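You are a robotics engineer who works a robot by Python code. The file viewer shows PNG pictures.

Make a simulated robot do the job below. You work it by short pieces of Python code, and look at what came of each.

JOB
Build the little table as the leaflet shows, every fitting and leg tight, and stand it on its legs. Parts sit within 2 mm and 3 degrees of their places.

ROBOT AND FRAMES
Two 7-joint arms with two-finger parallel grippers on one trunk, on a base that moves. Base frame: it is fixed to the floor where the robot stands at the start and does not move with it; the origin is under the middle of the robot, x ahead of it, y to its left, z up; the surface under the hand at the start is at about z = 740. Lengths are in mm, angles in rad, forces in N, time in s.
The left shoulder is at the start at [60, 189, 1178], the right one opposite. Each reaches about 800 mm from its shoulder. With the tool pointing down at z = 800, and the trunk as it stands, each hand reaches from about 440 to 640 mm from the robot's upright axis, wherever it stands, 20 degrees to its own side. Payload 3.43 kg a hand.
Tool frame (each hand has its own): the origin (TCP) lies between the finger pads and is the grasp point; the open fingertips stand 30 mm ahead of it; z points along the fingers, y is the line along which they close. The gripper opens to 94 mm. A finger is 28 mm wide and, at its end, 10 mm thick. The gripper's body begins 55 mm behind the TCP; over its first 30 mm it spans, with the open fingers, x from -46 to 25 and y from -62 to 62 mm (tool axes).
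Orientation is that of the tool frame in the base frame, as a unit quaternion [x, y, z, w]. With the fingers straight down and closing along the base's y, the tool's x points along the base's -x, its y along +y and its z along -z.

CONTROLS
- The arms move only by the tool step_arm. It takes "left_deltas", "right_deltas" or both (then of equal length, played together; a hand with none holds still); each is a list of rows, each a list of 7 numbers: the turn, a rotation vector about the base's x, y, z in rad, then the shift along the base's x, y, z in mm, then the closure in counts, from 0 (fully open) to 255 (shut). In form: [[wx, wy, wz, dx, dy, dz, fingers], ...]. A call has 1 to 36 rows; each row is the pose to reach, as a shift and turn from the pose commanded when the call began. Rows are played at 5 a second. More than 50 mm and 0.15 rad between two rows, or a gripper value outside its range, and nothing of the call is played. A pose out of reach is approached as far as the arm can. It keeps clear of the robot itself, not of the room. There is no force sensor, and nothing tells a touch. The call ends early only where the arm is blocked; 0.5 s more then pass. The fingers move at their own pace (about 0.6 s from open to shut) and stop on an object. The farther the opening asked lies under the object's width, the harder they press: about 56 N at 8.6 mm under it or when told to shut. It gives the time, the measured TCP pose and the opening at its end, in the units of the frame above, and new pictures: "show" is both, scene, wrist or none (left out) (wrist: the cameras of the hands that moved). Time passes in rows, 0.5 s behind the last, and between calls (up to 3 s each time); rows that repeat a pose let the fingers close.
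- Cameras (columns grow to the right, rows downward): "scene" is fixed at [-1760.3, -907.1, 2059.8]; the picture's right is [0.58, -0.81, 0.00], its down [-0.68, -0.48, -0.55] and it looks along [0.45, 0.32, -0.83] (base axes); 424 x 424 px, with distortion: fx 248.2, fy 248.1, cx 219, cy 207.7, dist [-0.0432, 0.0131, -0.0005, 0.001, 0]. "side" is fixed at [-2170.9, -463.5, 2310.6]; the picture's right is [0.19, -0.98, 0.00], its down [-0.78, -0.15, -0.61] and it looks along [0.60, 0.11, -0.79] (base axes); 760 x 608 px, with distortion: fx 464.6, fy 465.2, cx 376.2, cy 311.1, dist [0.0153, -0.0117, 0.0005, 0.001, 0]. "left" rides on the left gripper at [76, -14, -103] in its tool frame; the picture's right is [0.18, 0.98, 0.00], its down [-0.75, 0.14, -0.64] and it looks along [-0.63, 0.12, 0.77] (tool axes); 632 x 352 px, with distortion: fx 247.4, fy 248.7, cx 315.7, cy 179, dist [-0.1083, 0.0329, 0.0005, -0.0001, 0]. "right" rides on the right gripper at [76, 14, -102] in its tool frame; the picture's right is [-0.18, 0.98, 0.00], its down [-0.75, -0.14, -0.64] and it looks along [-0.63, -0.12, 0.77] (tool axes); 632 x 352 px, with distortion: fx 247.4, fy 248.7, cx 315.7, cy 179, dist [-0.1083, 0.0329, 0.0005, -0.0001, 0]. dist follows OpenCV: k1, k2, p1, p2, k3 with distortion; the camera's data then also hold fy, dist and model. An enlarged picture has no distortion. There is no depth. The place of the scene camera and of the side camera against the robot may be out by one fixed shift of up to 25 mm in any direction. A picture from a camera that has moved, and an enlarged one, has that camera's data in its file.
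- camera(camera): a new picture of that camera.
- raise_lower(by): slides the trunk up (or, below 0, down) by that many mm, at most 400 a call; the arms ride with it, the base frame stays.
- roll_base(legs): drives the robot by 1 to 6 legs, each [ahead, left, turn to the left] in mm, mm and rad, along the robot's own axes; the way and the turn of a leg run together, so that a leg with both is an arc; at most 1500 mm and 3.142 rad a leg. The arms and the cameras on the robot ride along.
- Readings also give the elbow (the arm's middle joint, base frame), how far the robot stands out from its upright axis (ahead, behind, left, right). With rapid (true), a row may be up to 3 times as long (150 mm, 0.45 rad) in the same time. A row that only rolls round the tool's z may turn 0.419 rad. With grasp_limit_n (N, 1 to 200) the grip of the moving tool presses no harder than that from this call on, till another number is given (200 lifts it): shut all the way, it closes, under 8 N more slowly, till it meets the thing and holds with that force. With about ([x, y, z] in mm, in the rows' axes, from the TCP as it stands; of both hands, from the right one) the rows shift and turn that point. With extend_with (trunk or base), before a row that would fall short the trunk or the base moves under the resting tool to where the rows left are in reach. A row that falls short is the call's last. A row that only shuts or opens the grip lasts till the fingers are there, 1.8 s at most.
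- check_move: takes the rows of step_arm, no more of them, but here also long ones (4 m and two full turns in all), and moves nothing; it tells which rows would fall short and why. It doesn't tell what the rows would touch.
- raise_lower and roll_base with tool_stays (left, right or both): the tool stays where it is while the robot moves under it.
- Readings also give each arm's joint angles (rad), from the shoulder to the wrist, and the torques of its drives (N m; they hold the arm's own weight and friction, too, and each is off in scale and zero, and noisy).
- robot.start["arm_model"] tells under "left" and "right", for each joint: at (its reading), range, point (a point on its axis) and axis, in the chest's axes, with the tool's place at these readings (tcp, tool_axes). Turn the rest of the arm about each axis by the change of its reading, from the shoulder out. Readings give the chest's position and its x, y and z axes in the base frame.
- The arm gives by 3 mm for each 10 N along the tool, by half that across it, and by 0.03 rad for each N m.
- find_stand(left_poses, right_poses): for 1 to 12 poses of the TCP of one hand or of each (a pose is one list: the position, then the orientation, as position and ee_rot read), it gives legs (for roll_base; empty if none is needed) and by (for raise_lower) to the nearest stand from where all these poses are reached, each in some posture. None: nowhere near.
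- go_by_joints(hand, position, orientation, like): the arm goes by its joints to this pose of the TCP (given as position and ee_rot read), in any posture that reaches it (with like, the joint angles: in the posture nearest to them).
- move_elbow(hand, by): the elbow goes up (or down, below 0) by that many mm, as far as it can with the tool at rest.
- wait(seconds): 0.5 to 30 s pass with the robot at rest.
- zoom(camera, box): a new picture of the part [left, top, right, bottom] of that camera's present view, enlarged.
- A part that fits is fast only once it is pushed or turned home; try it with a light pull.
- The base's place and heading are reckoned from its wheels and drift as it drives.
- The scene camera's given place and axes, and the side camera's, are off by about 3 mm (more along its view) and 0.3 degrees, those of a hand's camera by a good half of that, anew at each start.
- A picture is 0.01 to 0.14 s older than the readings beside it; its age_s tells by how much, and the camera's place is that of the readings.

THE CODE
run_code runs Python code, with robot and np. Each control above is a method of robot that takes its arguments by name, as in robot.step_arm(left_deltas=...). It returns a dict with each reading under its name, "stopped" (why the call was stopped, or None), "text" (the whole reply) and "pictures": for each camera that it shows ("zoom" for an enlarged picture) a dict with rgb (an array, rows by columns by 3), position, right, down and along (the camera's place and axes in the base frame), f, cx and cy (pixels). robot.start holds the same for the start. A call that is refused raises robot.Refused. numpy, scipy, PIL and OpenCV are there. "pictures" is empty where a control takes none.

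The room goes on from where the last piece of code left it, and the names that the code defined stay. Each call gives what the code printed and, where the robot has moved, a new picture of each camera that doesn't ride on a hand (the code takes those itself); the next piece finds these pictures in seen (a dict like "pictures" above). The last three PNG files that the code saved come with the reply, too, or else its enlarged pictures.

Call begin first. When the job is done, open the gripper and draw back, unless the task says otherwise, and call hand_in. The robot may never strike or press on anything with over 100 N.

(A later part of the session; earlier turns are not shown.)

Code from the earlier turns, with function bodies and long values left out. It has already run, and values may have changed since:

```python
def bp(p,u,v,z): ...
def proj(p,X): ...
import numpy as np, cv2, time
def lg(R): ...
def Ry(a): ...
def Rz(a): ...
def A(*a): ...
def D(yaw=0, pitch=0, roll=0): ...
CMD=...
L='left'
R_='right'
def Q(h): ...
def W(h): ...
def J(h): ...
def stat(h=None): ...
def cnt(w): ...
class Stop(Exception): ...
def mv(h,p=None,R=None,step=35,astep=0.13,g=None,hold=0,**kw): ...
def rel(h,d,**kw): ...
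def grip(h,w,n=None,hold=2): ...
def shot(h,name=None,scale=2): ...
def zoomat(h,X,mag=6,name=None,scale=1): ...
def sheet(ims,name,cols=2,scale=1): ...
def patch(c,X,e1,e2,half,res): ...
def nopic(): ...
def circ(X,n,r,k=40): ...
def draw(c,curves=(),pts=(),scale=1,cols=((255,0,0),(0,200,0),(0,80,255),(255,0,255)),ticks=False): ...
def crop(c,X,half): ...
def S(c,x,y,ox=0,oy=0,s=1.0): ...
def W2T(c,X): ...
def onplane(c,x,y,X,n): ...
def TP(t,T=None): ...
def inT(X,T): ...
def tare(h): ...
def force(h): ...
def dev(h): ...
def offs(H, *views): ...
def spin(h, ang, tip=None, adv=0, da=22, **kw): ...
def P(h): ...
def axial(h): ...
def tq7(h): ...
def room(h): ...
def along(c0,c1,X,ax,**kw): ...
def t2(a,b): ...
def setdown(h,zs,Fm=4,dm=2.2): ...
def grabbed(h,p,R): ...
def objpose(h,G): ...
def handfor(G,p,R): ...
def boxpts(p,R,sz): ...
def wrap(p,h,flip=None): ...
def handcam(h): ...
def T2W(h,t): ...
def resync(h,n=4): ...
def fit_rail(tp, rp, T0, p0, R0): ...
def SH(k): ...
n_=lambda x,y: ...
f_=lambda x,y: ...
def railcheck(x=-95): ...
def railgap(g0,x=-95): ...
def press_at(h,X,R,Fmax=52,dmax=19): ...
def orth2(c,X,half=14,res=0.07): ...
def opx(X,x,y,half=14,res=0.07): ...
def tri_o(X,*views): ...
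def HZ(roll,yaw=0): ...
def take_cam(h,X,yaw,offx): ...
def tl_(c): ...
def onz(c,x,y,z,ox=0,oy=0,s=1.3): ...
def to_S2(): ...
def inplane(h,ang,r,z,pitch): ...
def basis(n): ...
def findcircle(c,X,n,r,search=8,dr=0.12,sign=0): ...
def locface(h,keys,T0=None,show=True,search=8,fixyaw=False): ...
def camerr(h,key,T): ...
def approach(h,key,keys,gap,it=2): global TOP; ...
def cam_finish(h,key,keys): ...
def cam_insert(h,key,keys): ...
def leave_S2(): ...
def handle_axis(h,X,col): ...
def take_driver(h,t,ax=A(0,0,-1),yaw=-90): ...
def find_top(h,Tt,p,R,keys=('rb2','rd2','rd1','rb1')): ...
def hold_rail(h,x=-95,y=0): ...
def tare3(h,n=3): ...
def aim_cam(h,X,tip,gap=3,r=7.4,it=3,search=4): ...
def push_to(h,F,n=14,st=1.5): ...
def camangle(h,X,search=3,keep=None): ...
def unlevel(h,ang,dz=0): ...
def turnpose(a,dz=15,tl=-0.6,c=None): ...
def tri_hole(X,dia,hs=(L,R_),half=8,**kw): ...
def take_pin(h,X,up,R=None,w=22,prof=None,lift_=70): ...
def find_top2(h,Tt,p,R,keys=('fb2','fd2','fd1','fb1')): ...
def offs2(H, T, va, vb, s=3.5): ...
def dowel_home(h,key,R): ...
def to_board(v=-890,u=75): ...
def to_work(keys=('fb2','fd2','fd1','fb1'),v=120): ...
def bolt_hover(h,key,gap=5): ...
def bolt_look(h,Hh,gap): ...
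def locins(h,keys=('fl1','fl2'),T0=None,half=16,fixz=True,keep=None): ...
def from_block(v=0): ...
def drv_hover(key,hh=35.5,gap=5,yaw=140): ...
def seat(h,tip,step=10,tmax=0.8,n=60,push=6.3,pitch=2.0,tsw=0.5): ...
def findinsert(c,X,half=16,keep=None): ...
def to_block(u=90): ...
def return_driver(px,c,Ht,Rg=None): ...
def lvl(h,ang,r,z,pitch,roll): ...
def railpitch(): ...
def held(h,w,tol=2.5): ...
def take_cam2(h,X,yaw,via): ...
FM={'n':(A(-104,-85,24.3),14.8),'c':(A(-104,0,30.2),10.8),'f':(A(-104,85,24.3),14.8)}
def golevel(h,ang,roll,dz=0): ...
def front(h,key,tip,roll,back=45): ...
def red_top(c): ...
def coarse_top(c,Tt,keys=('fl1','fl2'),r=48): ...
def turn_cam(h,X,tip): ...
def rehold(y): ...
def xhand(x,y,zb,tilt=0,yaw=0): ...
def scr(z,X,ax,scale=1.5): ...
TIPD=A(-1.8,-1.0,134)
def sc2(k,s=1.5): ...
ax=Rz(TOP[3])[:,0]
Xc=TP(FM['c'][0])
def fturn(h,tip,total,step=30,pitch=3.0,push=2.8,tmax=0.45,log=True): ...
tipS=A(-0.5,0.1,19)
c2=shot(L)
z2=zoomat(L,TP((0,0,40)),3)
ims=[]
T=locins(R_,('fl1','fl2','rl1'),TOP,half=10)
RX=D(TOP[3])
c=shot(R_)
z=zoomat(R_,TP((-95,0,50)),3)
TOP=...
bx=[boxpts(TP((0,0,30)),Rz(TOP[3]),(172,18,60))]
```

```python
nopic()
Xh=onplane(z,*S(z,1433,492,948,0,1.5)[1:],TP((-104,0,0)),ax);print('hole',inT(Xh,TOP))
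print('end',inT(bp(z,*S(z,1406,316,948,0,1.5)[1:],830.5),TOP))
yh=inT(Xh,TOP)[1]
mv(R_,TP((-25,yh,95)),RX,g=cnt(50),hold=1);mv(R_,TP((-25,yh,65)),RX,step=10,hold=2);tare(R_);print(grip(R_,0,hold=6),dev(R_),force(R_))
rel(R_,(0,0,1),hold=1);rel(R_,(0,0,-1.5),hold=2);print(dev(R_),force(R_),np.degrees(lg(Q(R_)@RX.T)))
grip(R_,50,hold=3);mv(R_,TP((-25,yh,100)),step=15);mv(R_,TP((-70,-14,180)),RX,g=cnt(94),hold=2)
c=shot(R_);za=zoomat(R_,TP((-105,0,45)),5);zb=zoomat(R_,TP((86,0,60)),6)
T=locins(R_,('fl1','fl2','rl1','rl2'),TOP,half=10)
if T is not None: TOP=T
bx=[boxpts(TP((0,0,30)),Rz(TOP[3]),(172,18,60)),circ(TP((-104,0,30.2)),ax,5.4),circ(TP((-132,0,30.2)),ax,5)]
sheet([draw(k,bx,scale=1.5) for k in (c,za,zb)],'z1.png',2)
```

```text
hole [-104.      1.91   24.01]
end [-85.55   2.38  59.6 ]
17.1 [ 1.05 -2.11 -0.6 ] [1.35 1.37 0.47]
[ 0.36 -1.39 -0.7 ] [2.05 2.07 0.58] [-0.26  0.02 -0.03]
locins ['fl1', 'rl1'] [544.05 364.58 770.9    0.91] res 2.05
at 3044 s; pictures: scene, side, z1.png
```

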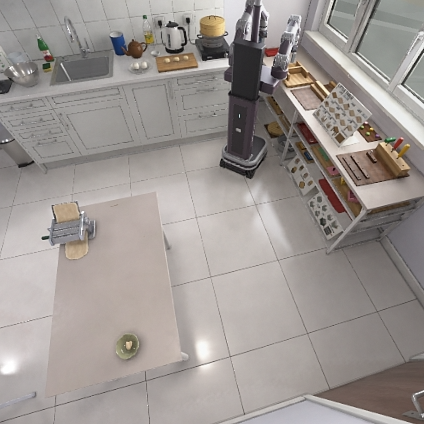

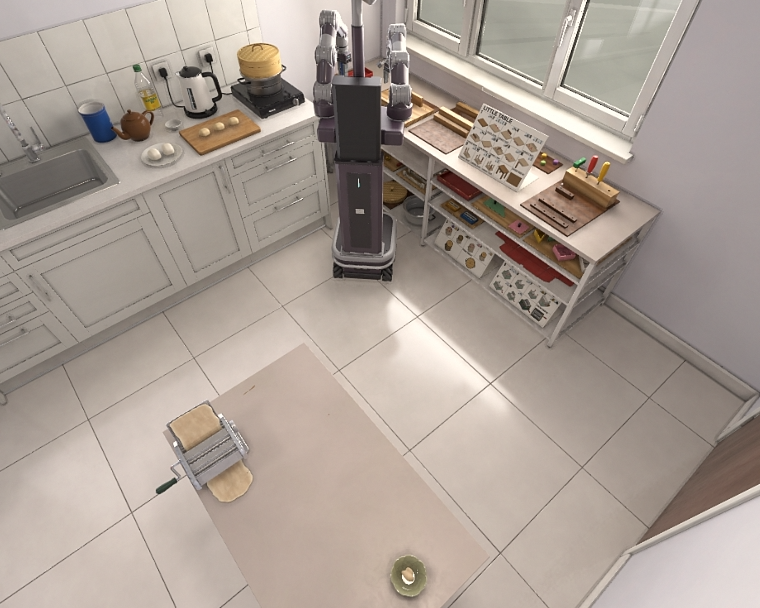

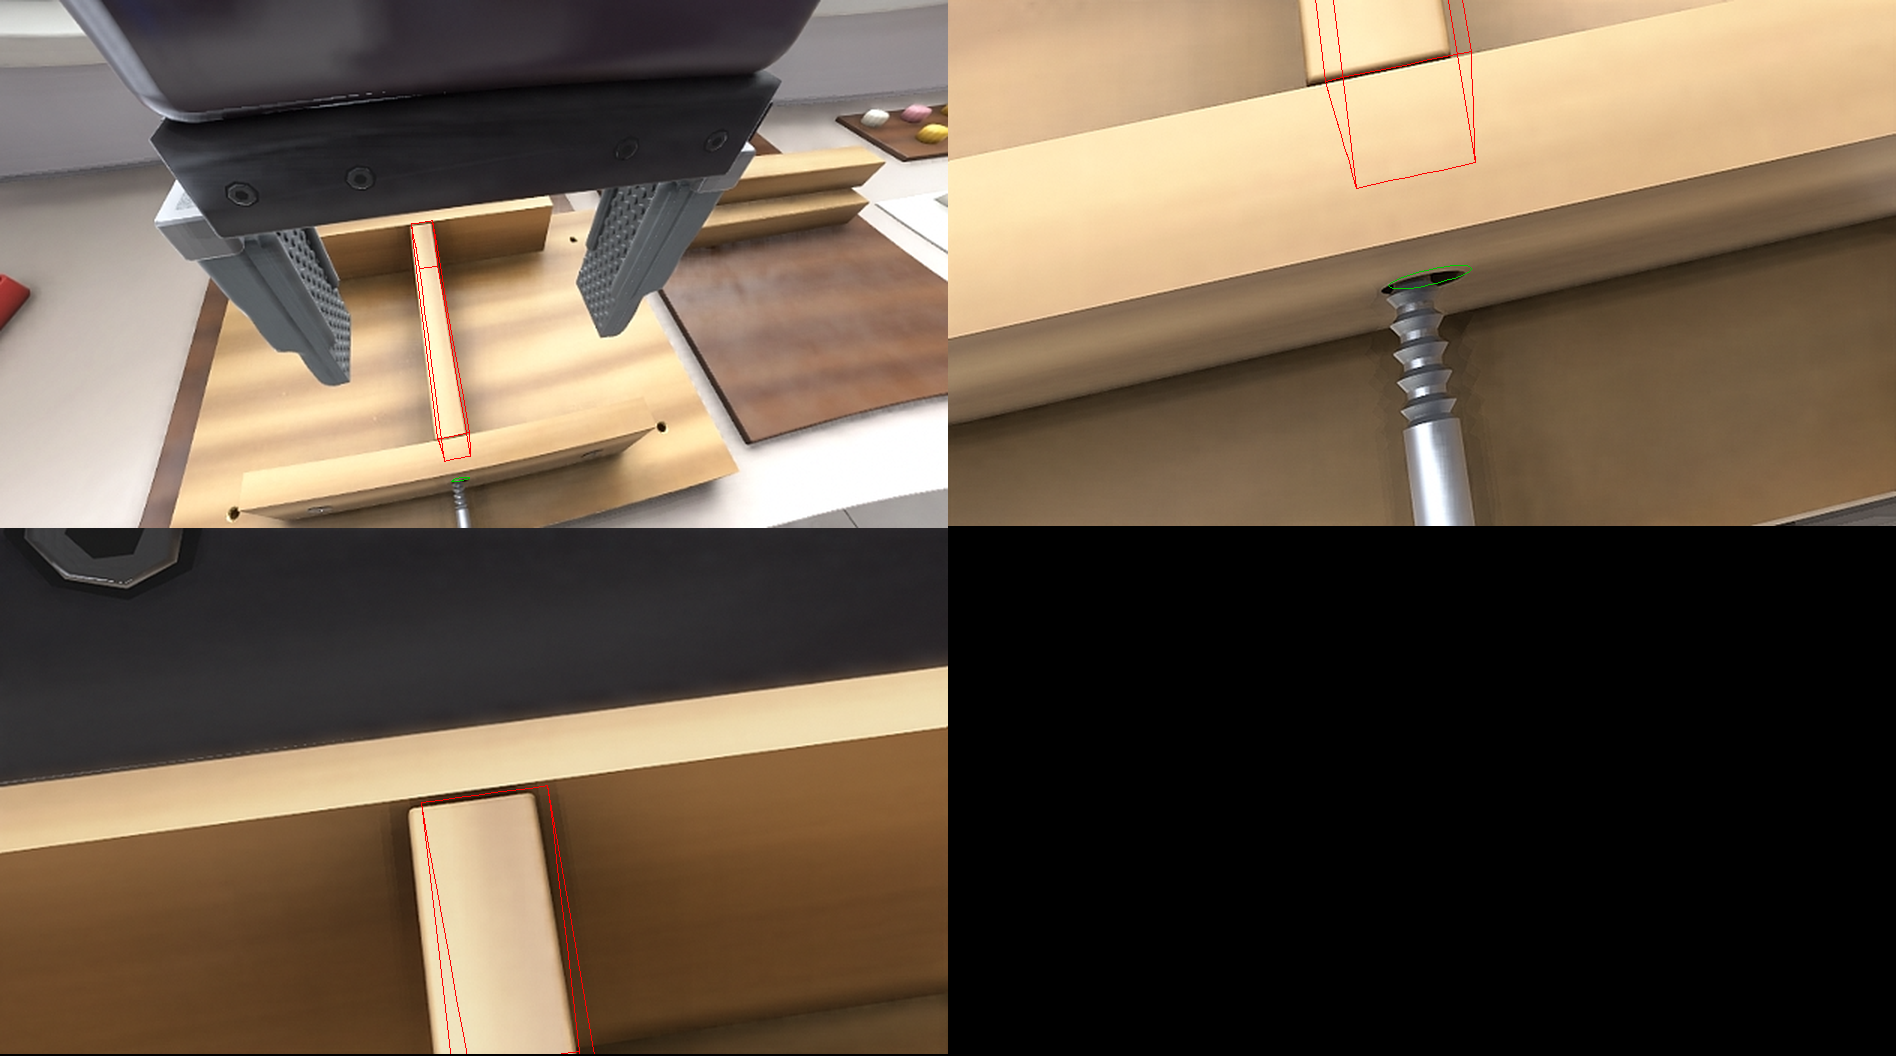

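```python
nopic()
RX=D(TOP[3])
mv(R_,TP((-66,0.4,100)),RX,g=cnt(44),hold=1);mv(R_,TP((-66,0.4,66)),RX,step=10,hold=2);tare(R_);print(grip(R_,0,hold=6),dev(R_),force(R_))
golevel(L,22,-90,dz=20);print(J(L))
Xc=TP(FM['c'][0]);ax=Rz(TOP[3])[:,0]
front(L,'c',TIPD,-90,back=28+20);stat();print(room(L))
Xs=Xc-ax*29
z=zoomat(L,Xs-ax*5,6);z2=zoomat(R_,Xs+ax*5,4)
def dv(k,s=1.5): return draw(k,[circ(Xs,ax,5),circ(T2W(L,TIPD),ax,2.2),circ(Xc,ax,5.4)],scale=s)
sheet([dv(z),dv(z2)],'z1.png',2)
```

```text
17.0 [ 0.32  0.6  -1.7 ] [ 1.01  0.62 -0.66]
[-0.42  0.53  1.    1.76  0.01 -1.71  1.57]
left p [258.07 357.53 797.7 ] err [-0.04 -0.71 -2.4 ] rerr [-0.27  0.2   0.35] w 27.6 q [-0.02  1.09  1.07  1.28 -0.78 -1.79  1.36]
right p [478.44 364.46 835.3 ] err [ 0.39  0.53 -1.6 ] rerr [-0.09  0.21 -0.08] w 17.0 q [-0.15  1.11  0.08  1.18  0.    0.77  0.93]
base [-2.28 33.75  0.8 ] chest z 1113.2 t 3058.3
(np.float64(241.38711908861583), np.float64(85.19882413595342))
at 3058 s; pictures: scene, side, z1.png
```

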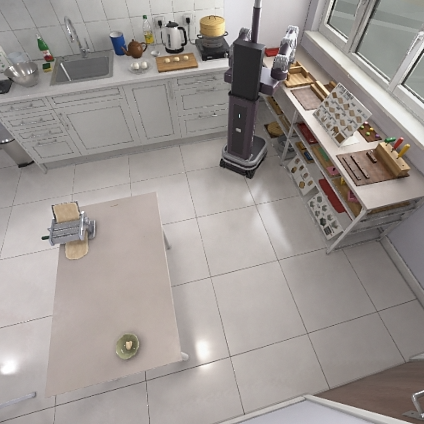

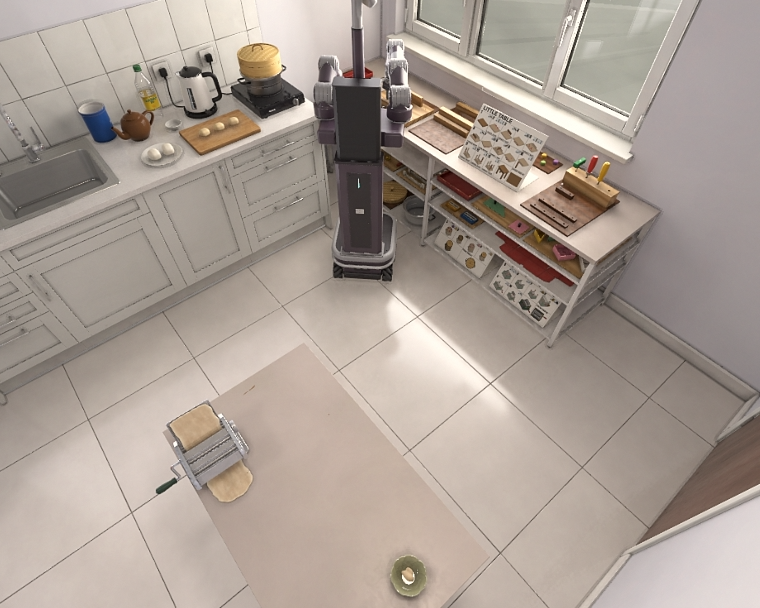

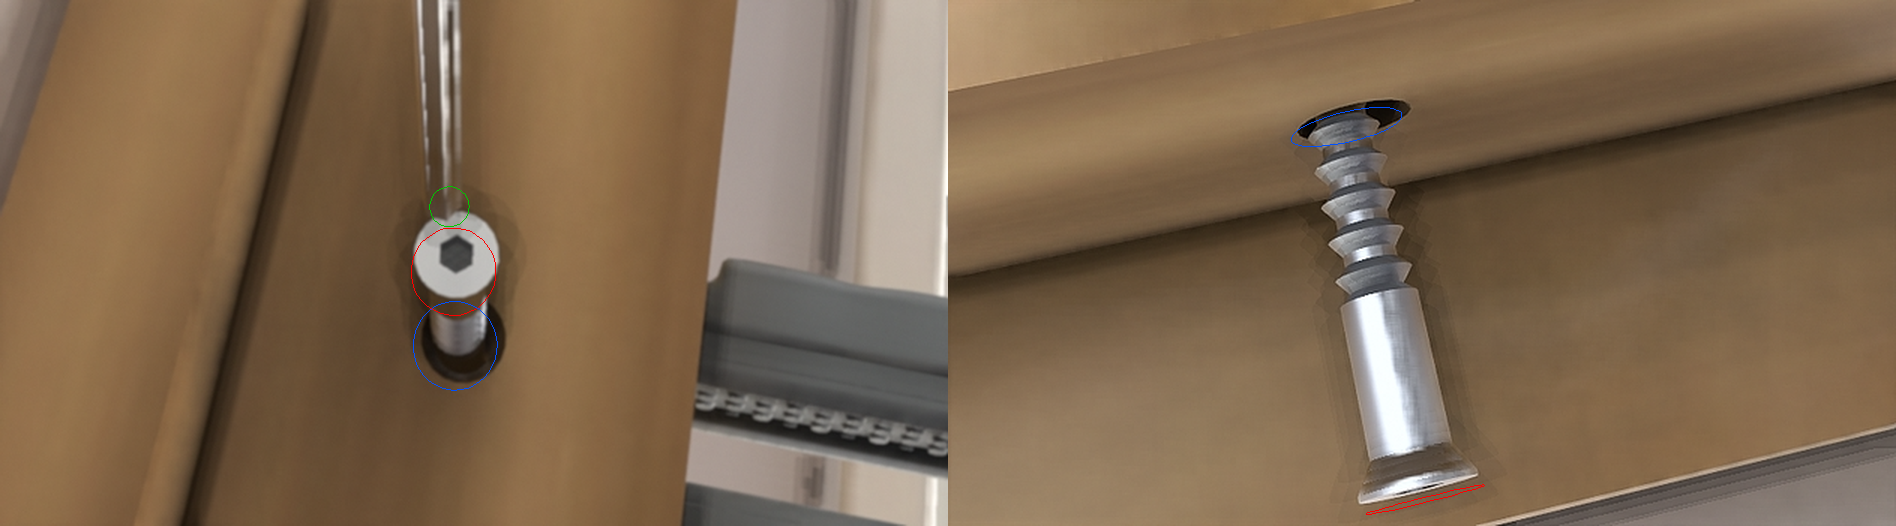

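```python
nopic()
rel(R_,Rz(TOP[3])@A(0,-0.7,0),hold=2)
Xs=Xc-ax*28.3+A(0,-1,0.5)
mv(L,Xs+A(0,-14,0)-ax*15-CMD[L][1]@TIPD,step=6);mv(L,Xs+A(0,-14,0)+ax*6-CMD[L][1]@TIPD,step=6,hold=3)
z=zoomat(L,T2W(L,TIPD),6);z2=zoomat(R_,T2W(L,TIPD)+A(0,5,0),6)
a=crop(z,T2W(L,TIPD),(100,100));b=crop(z2,T2W(L,TIPD)+A(0,6,0),(160,100))
sheet([draw(a,[],[T2W(L,TIPD)],scale=4),draw(b,[],[T2W(L,TIPD)],scale=4)],'z1.png',1)
```

```text
at 3062 s; pictures: scene, side, z1.png
```

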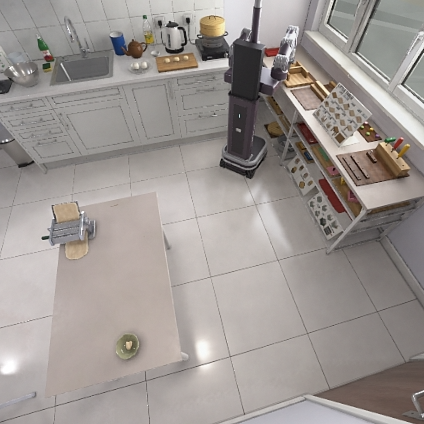

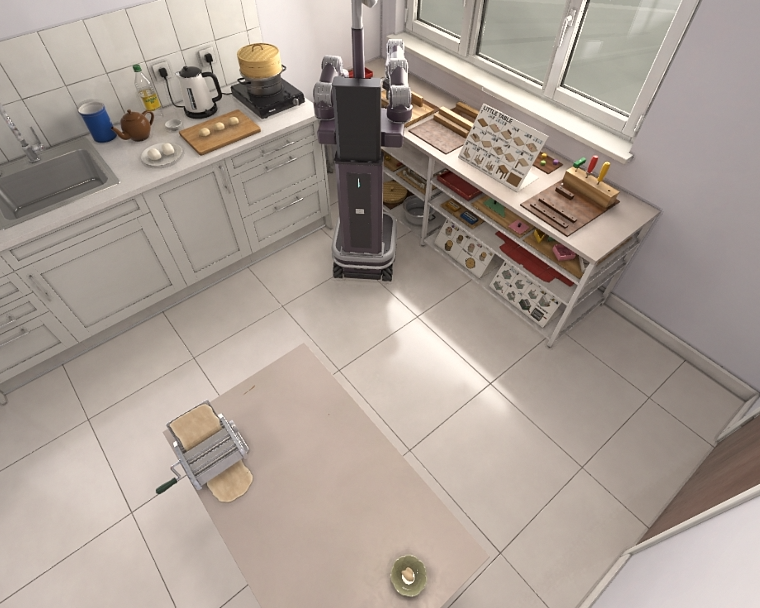

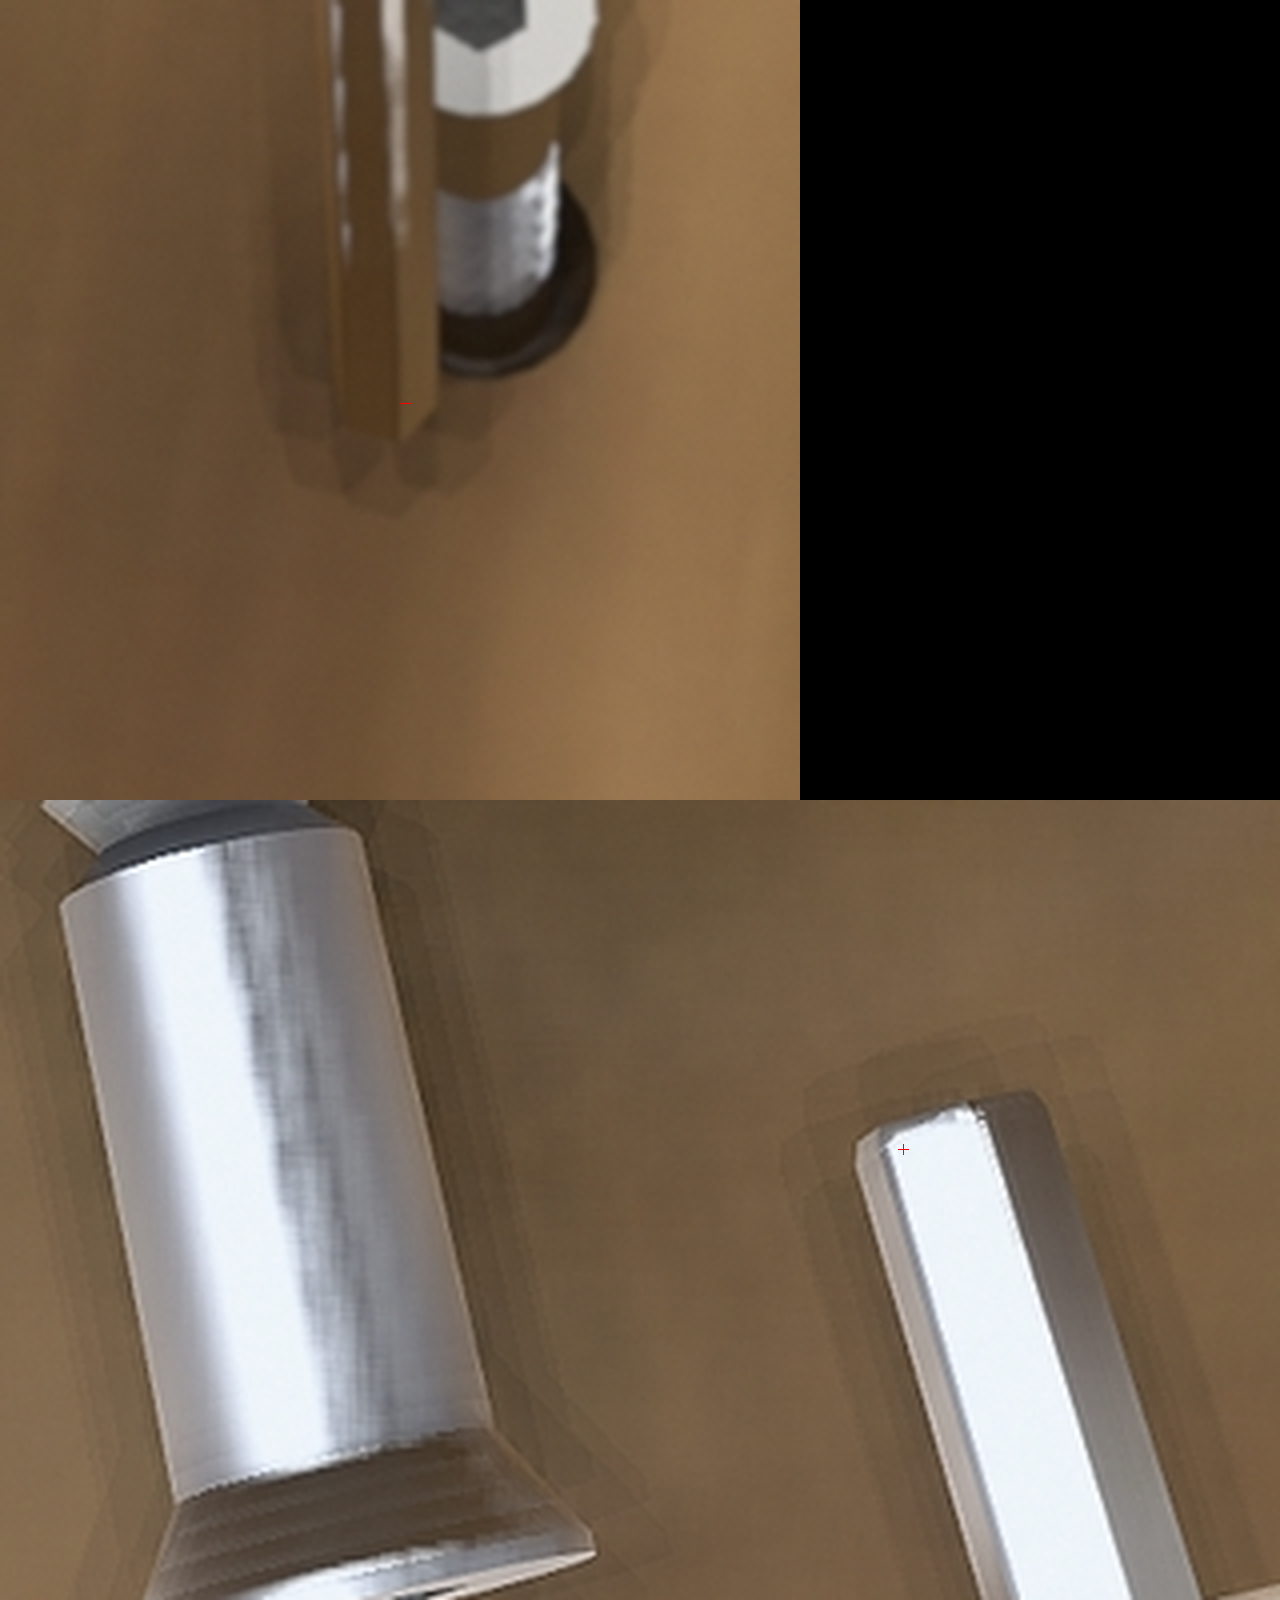

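```python
nopic()
Y,dd,q=findcircle(z,Xs,ax,5.0,3,dr=0.05);print(Y-Xs,dd,q)
hl=proj(z,Y)
d,res=offs(Y,(S(a,385,388,0,0,4),(a,*proj(a,Y))),(S(b,948,1113,0,800,4),S(b,372,1599,0,800,4)));print(d,res)
print('tip',W2T(z,Y+d))
zt=tl_(a)
for px in ((400,441),(437,410),(346,432),(385,388)):
    print(onplane(zt,*S(zt,*px,0,0,4)[1:],W2T(z,Y+d),A(0,0,1)))
def hexangle(z,X,e1,e2,keep=None):
    # angle (mod 60) of the socket's corners from e1 toward e2, and the socket's middle
    im,ok,s=patch(z,X,e1,e2,5.5,0.04);g=cv2.GaussianBlur(im.astype(np.float32).mean(2),(0,0),1.5)
    gx=cv2.Sobel(g,cv2.CV_32F,1,0);gy=cv2.Sobel(g,cv2.CV_32F,0,1);xx,yy=np.meshgrid(s,s);r=np.hypot(xx,yy);m=(r>1.5)&(r<2.9)
    w=np.hypot(gx,gy)**2*m;th=np.arctan2(gy,gx);c6=(w*np.exp(6j*th)).sum()/w.sum()
    if keep is not None: keep.append(im)
    return (np.degrees(np.angle(c6))/6+30)%60,abs(c6)
kp=[];mv(L,Xs+A(0,-14,0)-ax*12-CMD[L][1]@TIPD,step=6);mv(L,Y-ax*25-CMD[L][1]@TIPD,step=6,hold=3)
z=zoomat(L,Y,6);Y2,dd,q=findcircle(z,Y,ax,5.0,3,dr=0.05);print(Y2-Y,dd,q,hexangle(z,Y2,Q(L)[:,0],Q(L)[:,1],kp))
sheet([kp[0],z],'z1.png',2,1.5)
```

```text
[-0.04  2.31  0.17] 9.770482954906484 0.8439549358209301
[  6.34 -14.91  -1.61] [0.1, 0.1]
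tip [ -2.41   0.08 134.34]
[ -0.46  -0.94 134.34]
[ -2.01  -2.23 134.34]
[ -0.42   1.37 134.34]
[ -2.51   0.1  134.34]
[ 0.01 -0.89 -0.75] 10.112795069442276 1.1753882076810718 (np.float32(51.68152), np.float32(0.70333576))
at 3065 s; pictures: scene, side, z1.png
```

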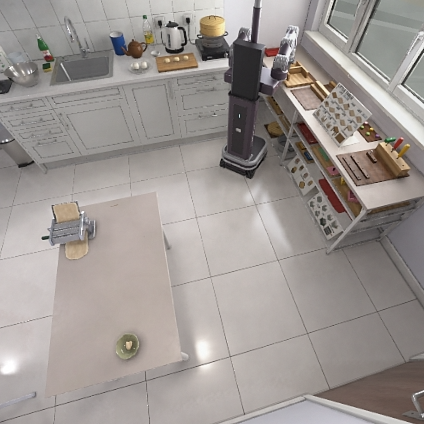

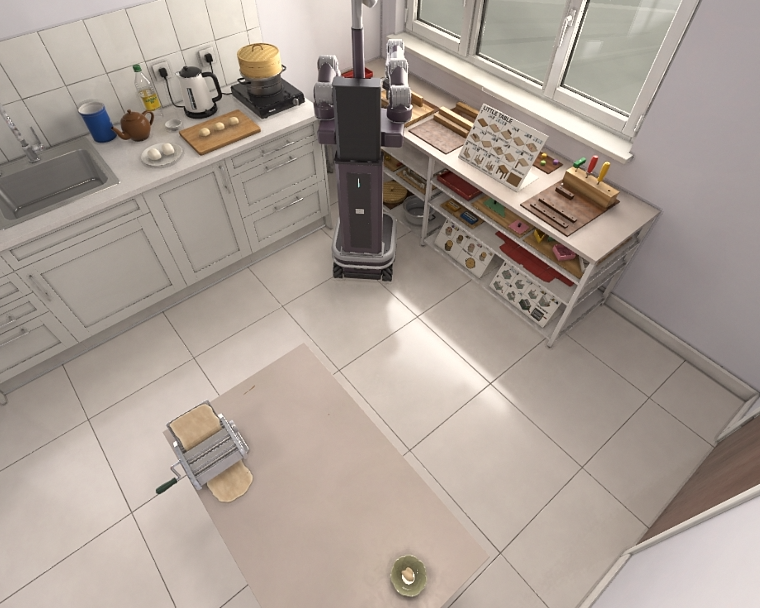

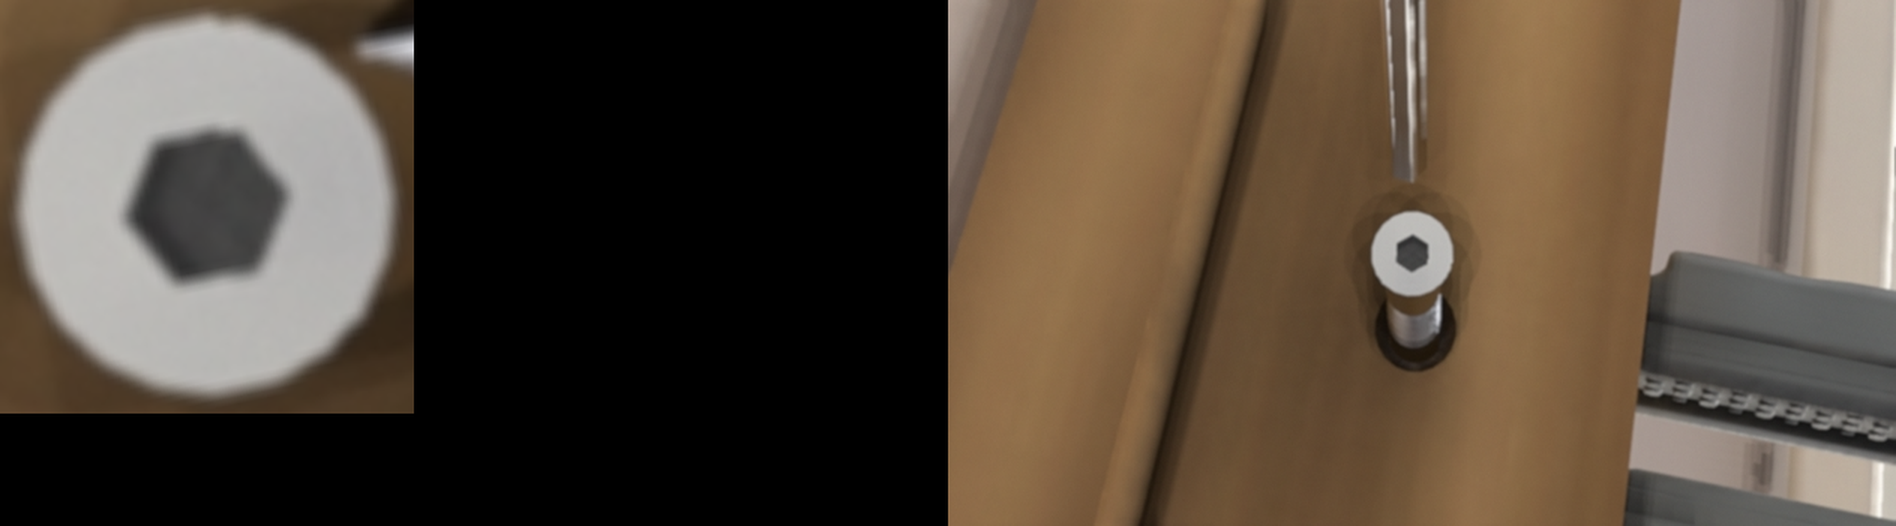

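```python
nopic()
TIPD=A(-2.45,0.09,134.3);BIT=31.5
def hex_aim(h,X,gap,it=3,tol=0.3,search=3):
    for i in range(it):
        z=zoomat(h,X,6);Y,d,q=findcircle(z,X,ax,5.0,search,dr=0.05);t=W2T(z,Y)-TIPD
        if q<0.5: raise Stop('head not found %.2f'%q)
        X=Y
        if np.hypot(t[0],t[1])<tol and abs(t[2]-gap)<1: break
        rel(h,CMD[h][1]@(t-A(0,0,gap)),step=5,hold=2)
    return X,t
def hex_turn_to(h,X,cw=300):
    z=zoomat(h,X,6);X,d,q=findcircle(z,X,ax,5.0,3,dr=0.05);an,qq=hexangle(z,X,Q(h)[:,0],Q(h)[:,1])
    e=(an-BIT+30)%60-30;r=room(h)[0]
    while r-e+60<=321: e-=60
    while r-e>323: e+=60
    spin(h,e,TIPD);return X,round(float(e),1),round(float(qq),2)
Xs,e,qq=hex_turn_to(L,Y2);print(e,qq,room(L))
Xs,t=hex_aim(L,Xs,18);z=zoomat(L,Xs,6);print(t,hexangle(z,Xs,Q(L)[:,0],Q(L)[:,1]))
Xs,t=hex_aim(L,Xs,2);print(t)
ims=[dv(zoomat(L,Xs,6)),dv(zoomat(R_,Xs,6))];tare3(L)
for i in range(7):
    rel(L,ax*1.3,hold=1);a=axial(L);print(np.round(a,1),round((P(L)+Q(L)@TIPD-Xs)@ax,1))
    if a[0]>6 or a[1]>3.5: break
sheet(ims+[dv(zoomat(L,Xs,6)),dv(zoomat(R_,Xs,6))],'z1.png',2)
```

```text
-40.4 0.78 (np.float64(279.3169251262763), np.float64(47.269018098292925))
[-0.35  0.16 18.  ] (np.float32(31.21852), np.float32(0.7198221))
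[ 0.93 -0.09  2.  ]
[0.9 1.1] -1.8
[1.9 1.7] -1.1
[1.1 1.6] 0.2
[1.  0.9] 2.3
[3.5 3.3] 1.2
[7.1 4.7] 1.0
at 3075 s; pictures: scene, side, z1.png
```

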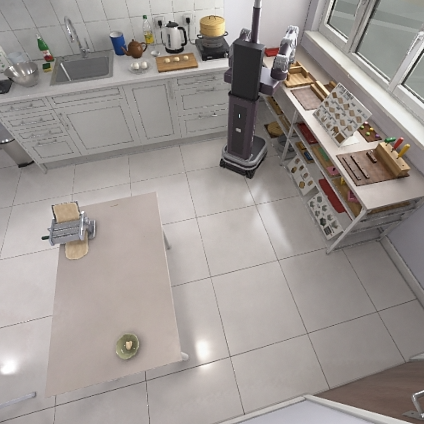

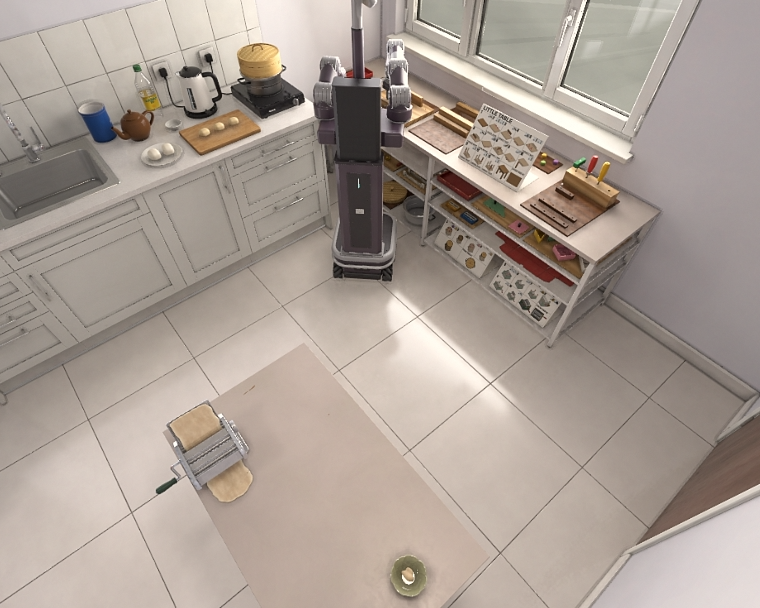

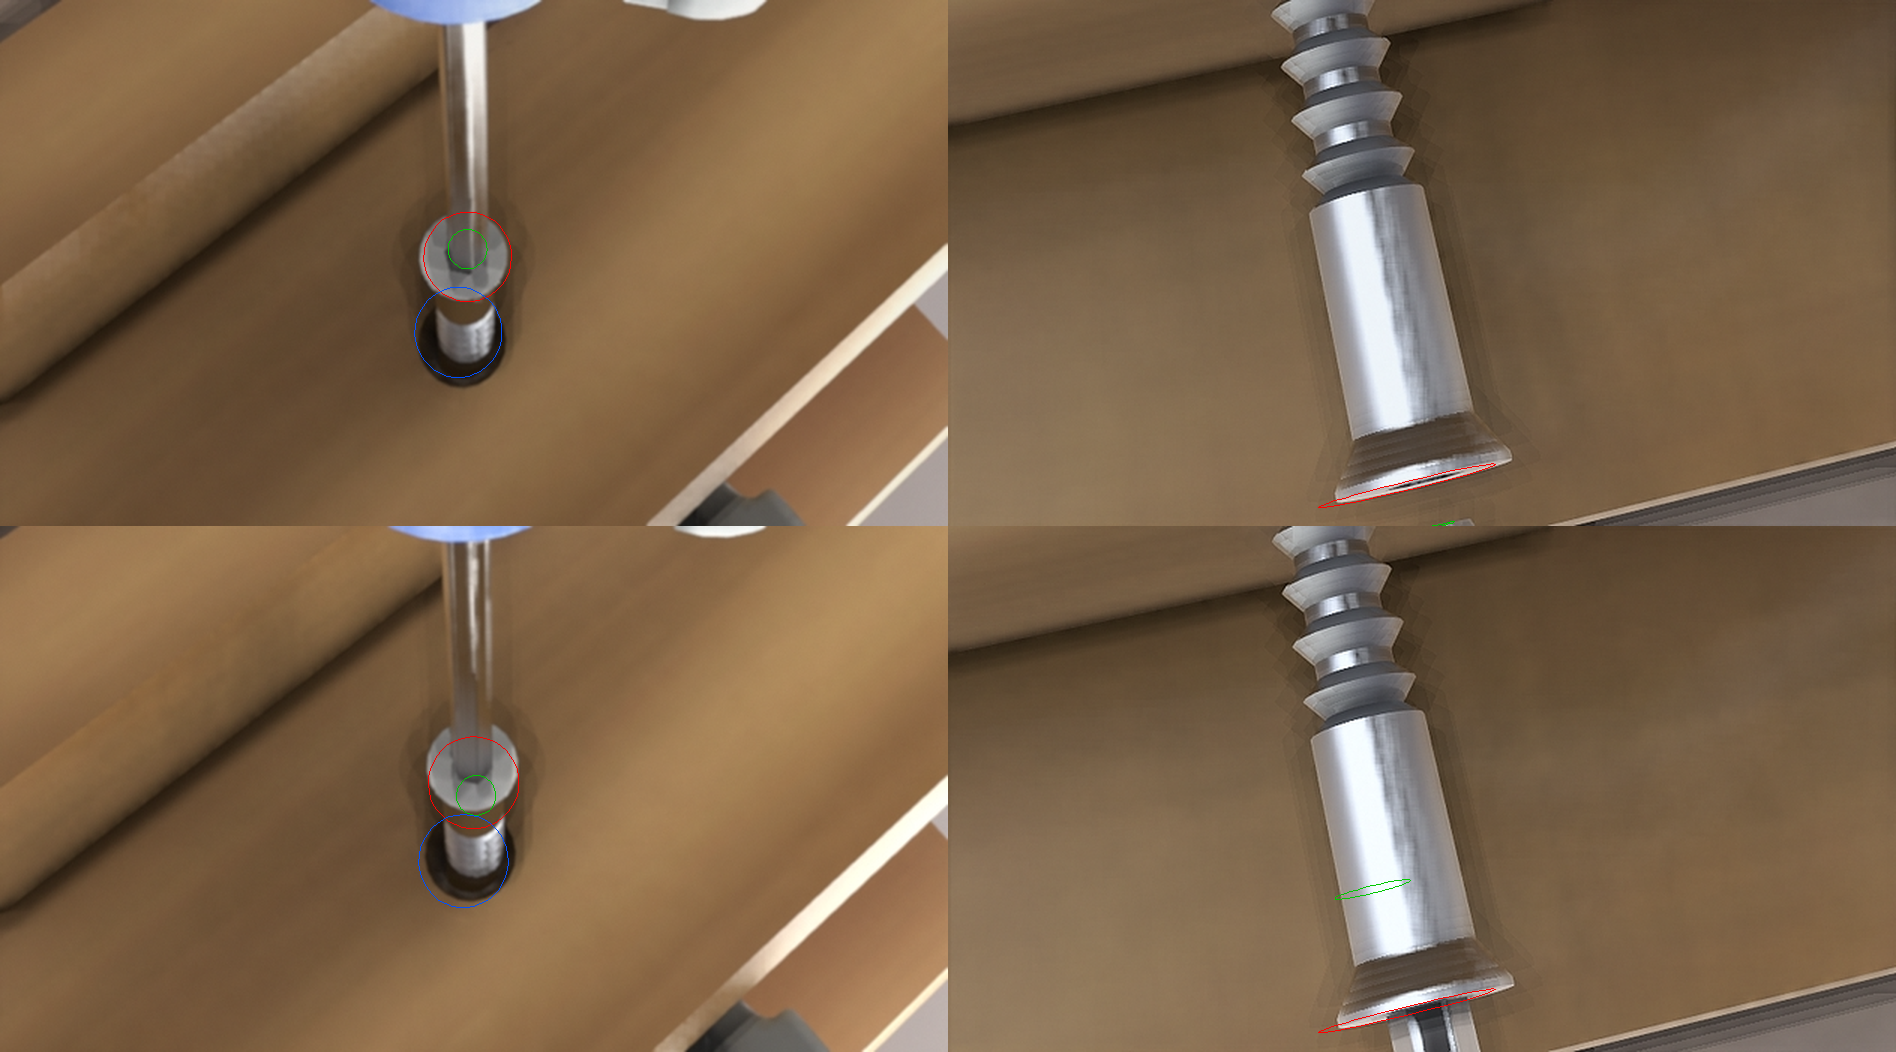

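```python
nopic()
def depth_in(h,X):
    z=tl_(zoomat(h,X,6));Y,d,q=findcircle(z,TIPD-A(0,0,1.5),(0,0,1),5.0,2.5,dr=0.05)
    o=z['position'];s=(TIPD[0]-o[0])/(Y[0]-o[0]);Pp=o+(Y-o)*s
    return round(float(TIPD[2]-Pp[2]),1),round(float(Pp[1]-TIPD[1]),1)
print(depth_in(L,Xs))
def headpos(X,ref=None):
    z=zoomat(R_,X+ax*6,6);return z
z0=zoomat(R_,Xs+ax*6,6);out=[];tot=0
for st in (10,10,20,30,30,30,30,30,30,30,20):
    a=axial(L);spin(L,st,TIPD,3*st/360+np.clip(0.25*(4.5-a[1]),-0.4,0.4));tot+=st
    z1=zoomat(R_,Xs+ax*6,6);al=along(z0,z1,Xs+ax*1.5,ax,half=(70,22),search=50)
    print(tot,round(tq7(L),2),np.round(axial(L),1),np.round(al,2),depth_in(L,Xs))
sheet([dv(zoomat(L,Xs,6)),dv(z1)],'z1.png',2);print(room(L))
```

```text
(2.3, -0.0)
10 0.23 [5.9 4.8] [0.08 0.   0.97] (2.4, 0.0)
20 0.29 [7.3 3.9] [0.13 0.38 0.97] (2.1, -0.0)
40 0.17 [7.  4.2] [0.31 0.14 0.98] (2.3, 0.0)
70 0.25 [7.6 3.9] [0.65 0.19 0.96] (2.2, 0.0)
100 0.23 [7.8 4.5] [ 0.98 -0.09  0.95] (2.2, 0.0)
130 0.27 [5.5 4.4] [1.15 0.05 0.95] (2.2, 0.0)
160 0.29 [6.2 4.6] [ 1.4  -0.06  0.95] (2.0, 0.0)
190 0.29 [6.8 3.4] [1.71 0.36 0.94] (1.9, 0.0)
220 0.38 [7.9 5. ] [1.86 0.34 0.94] (1.7, 0.0)
250 0.38 [8.  4.3] [2.17 0.13 0.94] (1.6, 0.0)
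270 0.37 [7.2 4.5] [2.27 0.28 0.94] (1.7, 0.0)
(np.float64(21.772396214971277), np.float64(304.813547009598))
at 3088 s; pictures: scene, side, z1.png
```

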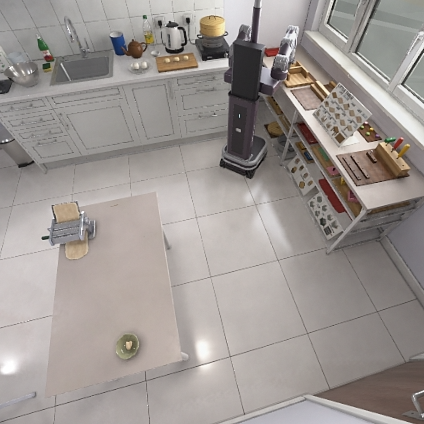

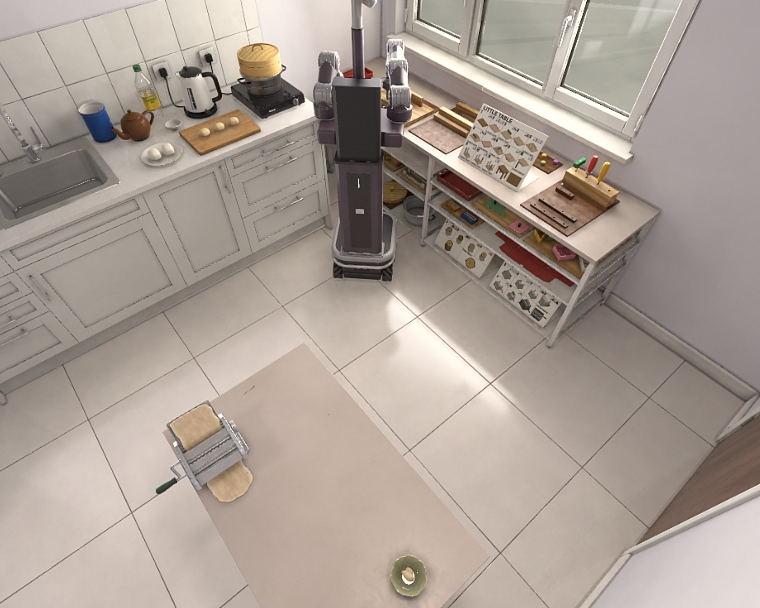

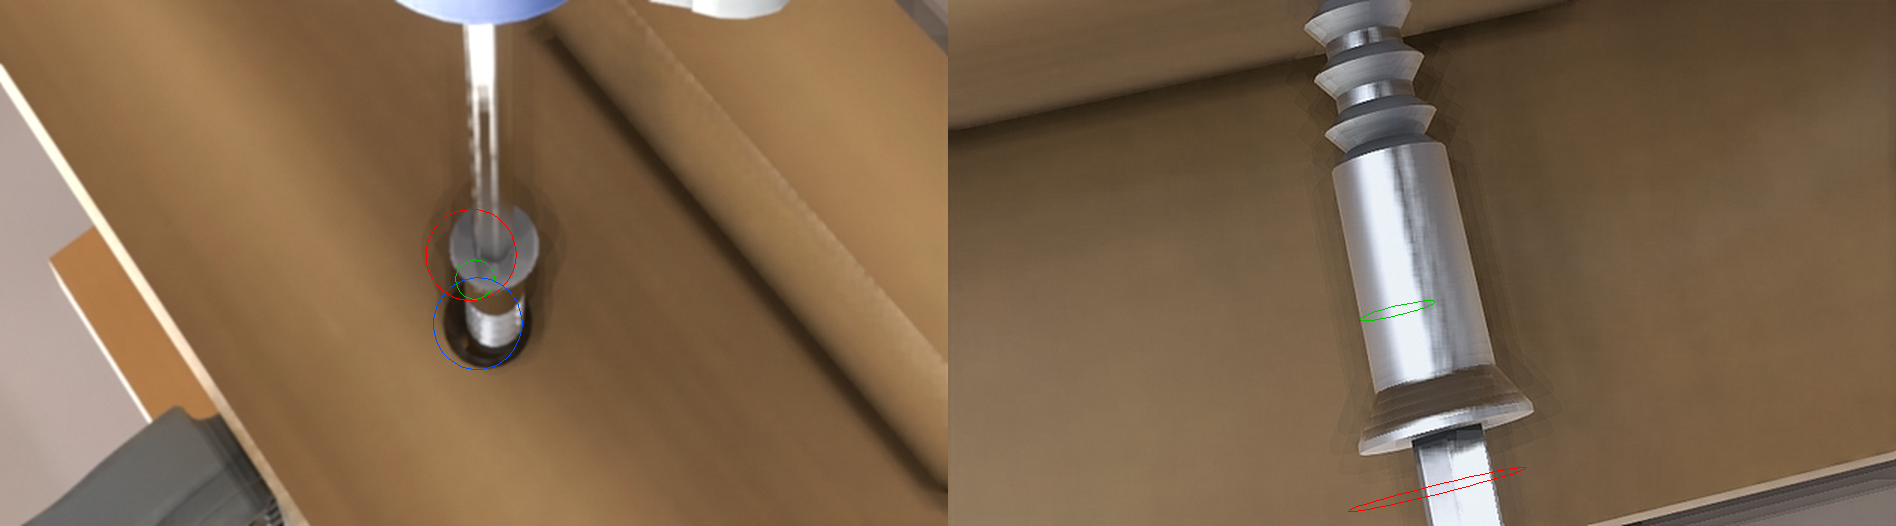

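```python
nopic()
Xs=Xs+ax*2.27
def hex_in(h,X,F=6):
    # from free air in front of the head: match the turn, aim, push in
    X,e,qq=hex_turn_to(h,X)
    for k in range(3):
        X,t=hex_aim(h,X,2,it=4,tol=0.35);tare3(h,2)
        for i in range(8):
            rel(h,ax*1.4,hold=1);a=axial(h)
            if a[0]>F or a[1]>F*0.5+1: break
        dp=depth_in(h,X)
        if dp[0]>1.0 and abs(dp[1])<0.5: return X,dp,k
        print('retry',dp,t,np.round(a,1));rel(h,-ax*(a[1]+5),hold=1)
    raise Stop('bit does not enter')
def hex_out(h,X,gap=17):
    a=axial(h);spin(h,-2.5,TIPD,dev=20);rel(h,-ax*(max(a[1],0)+4),step=4,dev=20);mv(h,X-ax*gap-CMD[h][1]@TIPD,step=8,hold=2)
def hex_stroke(h,X,maxdeg=400,tmax=0.8,step=45,push=4.5):
    z0=zoomat(R_,X+ax*4,6);tot=0;ts=[]
    while room(h)[0]>9 and tot<maxdeg-1:
        st=min(step,room(h)[0]-7,maxdeg-tot);a=axial(h);spin(h,st,TIPD,3*st/360+np.clip(0.25*(push-a[1]),-0.5,0.5),dev=20);tot+=st;ts.append(round(tq7(h),2))
        if ts[-1]>tmax: break
    z1=zoomat(R_,X+ax*4,6);al=along(z0,z1,X+ax*1.2,ax,half=(70,18),search=50)
    print('stroke %d adv %.2f (%.2f) q%.2f'%(tot,al[0],3*tot/360,al[2]),ts,np.round(axial(h),1))
    return X+ax*al[0],tot,al[0],ts[-1]
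for n in range(4):
    hex_out(L,Xs);Xs,dp,k=hex_in(L,Xs);print('in',dp,k,'out',round((Xc-Xs)@ax,1),room(L)[0].round())
    Xs,tot,adv,t=hex_stroke(L,Xs)
    if abs(adv-3*tot/360)>0.6 or t>0.8: break
sheet([dv(zoomat(L,Xs,6)),dv(zoomat(R_,Xs+ax*8,4))],'z1.png',2);stat()
```

```text
in (1.6, 0.0) 0 out 26.0 256.0
stroke 255 adv 2.19 (2.13) q0.93 [0.34, 0.32, 0.34, 0.43, 0.4, 0.48] [5.8 4.1]
in (1.1, 0.1) 0 out 23.9 301.0
stroke 302 adv 2.66 (2.52) q0.95 [0.49, 0.43, 0.51, 0.56, 0.58, 0.55, 0.54] [7.6 4.5]
retry (-0.7, -0.7) [0.28 0.36 2.  ] [6.1 4. ]
retry (-1.7, 0.2) [-0.08  0.18  2.  ] [6.3 4. ]
retry (-0.0, -0.5) [-0.11  0.1   2.  ] [8.6 4.1]
Traceback (most recent call last):
  File "code277", line 26, in <module>
    hex_out(L,Xs);Xs,dp,k=hex_in(L,Xs);print('in',dp,k,'out',round((Xc-Xs)@ax,1),room(L)[0].round())
                          ~~~~~~^^^^^^
  File "code277", line 14, in hex_in
    raise Stop('bit does not enter')
Stop: bit does not enter
at 3170 s; pictures: scene, side
```

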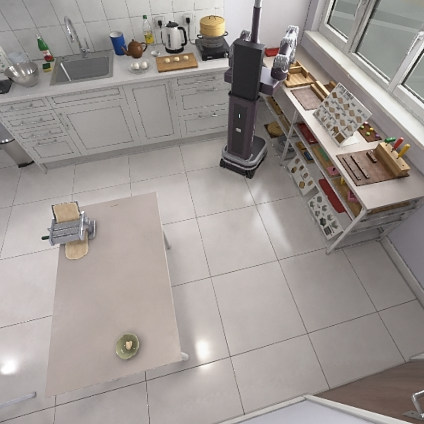

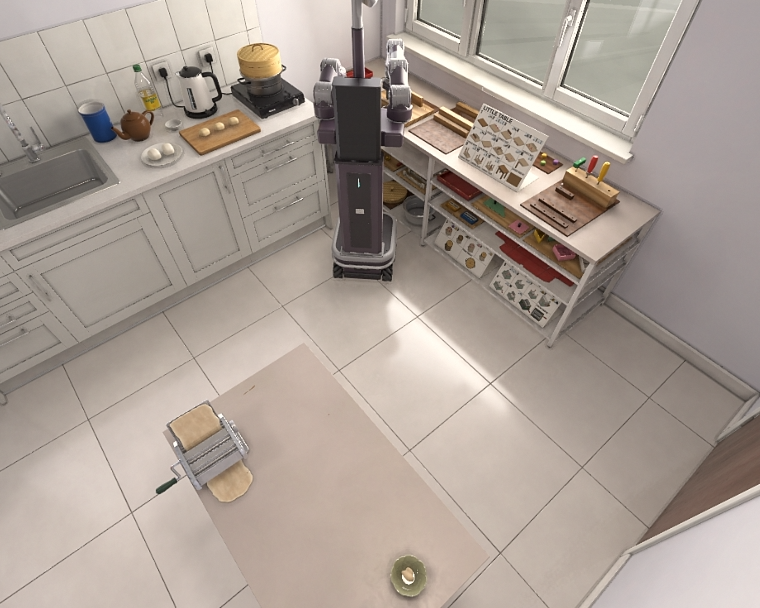

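```python
nopic()
mv(L,Xs-ax*18-CMD[L][1]@TIPD,step=6,hold=2)
z=tl_(zoomat(L,T2W(L,TIPD),6))
def bitdraw(z,tip,ang,scale=1):
    hexp=np.array([tip+2.3*A(np.cos(t),np.sin(t),0) for t in np.radians(ang+np.arange(7)*60)])
    return draw(z,[hexp],[tip],scale=scale)
a=crop(z,TIPD,(60,80))
rel(L,ax*15,step=6,hold=2);z2=zoomat(R_,Xs,6);z3=zoomat(L,Xs,6)
sheet([bitdraw(a,TIPD,BIT,5),draw(crop(z3,Xs,(60,80)),scale=5),dv(crop(z2,Xs,(130,130)),3)],'z1.png',3);print(W(L),room(L))
```

```text
26.3 (np.float64(303.3811525217709), np.float64(23.204790702798356))
at 3172 s; pictures: scene, side
```

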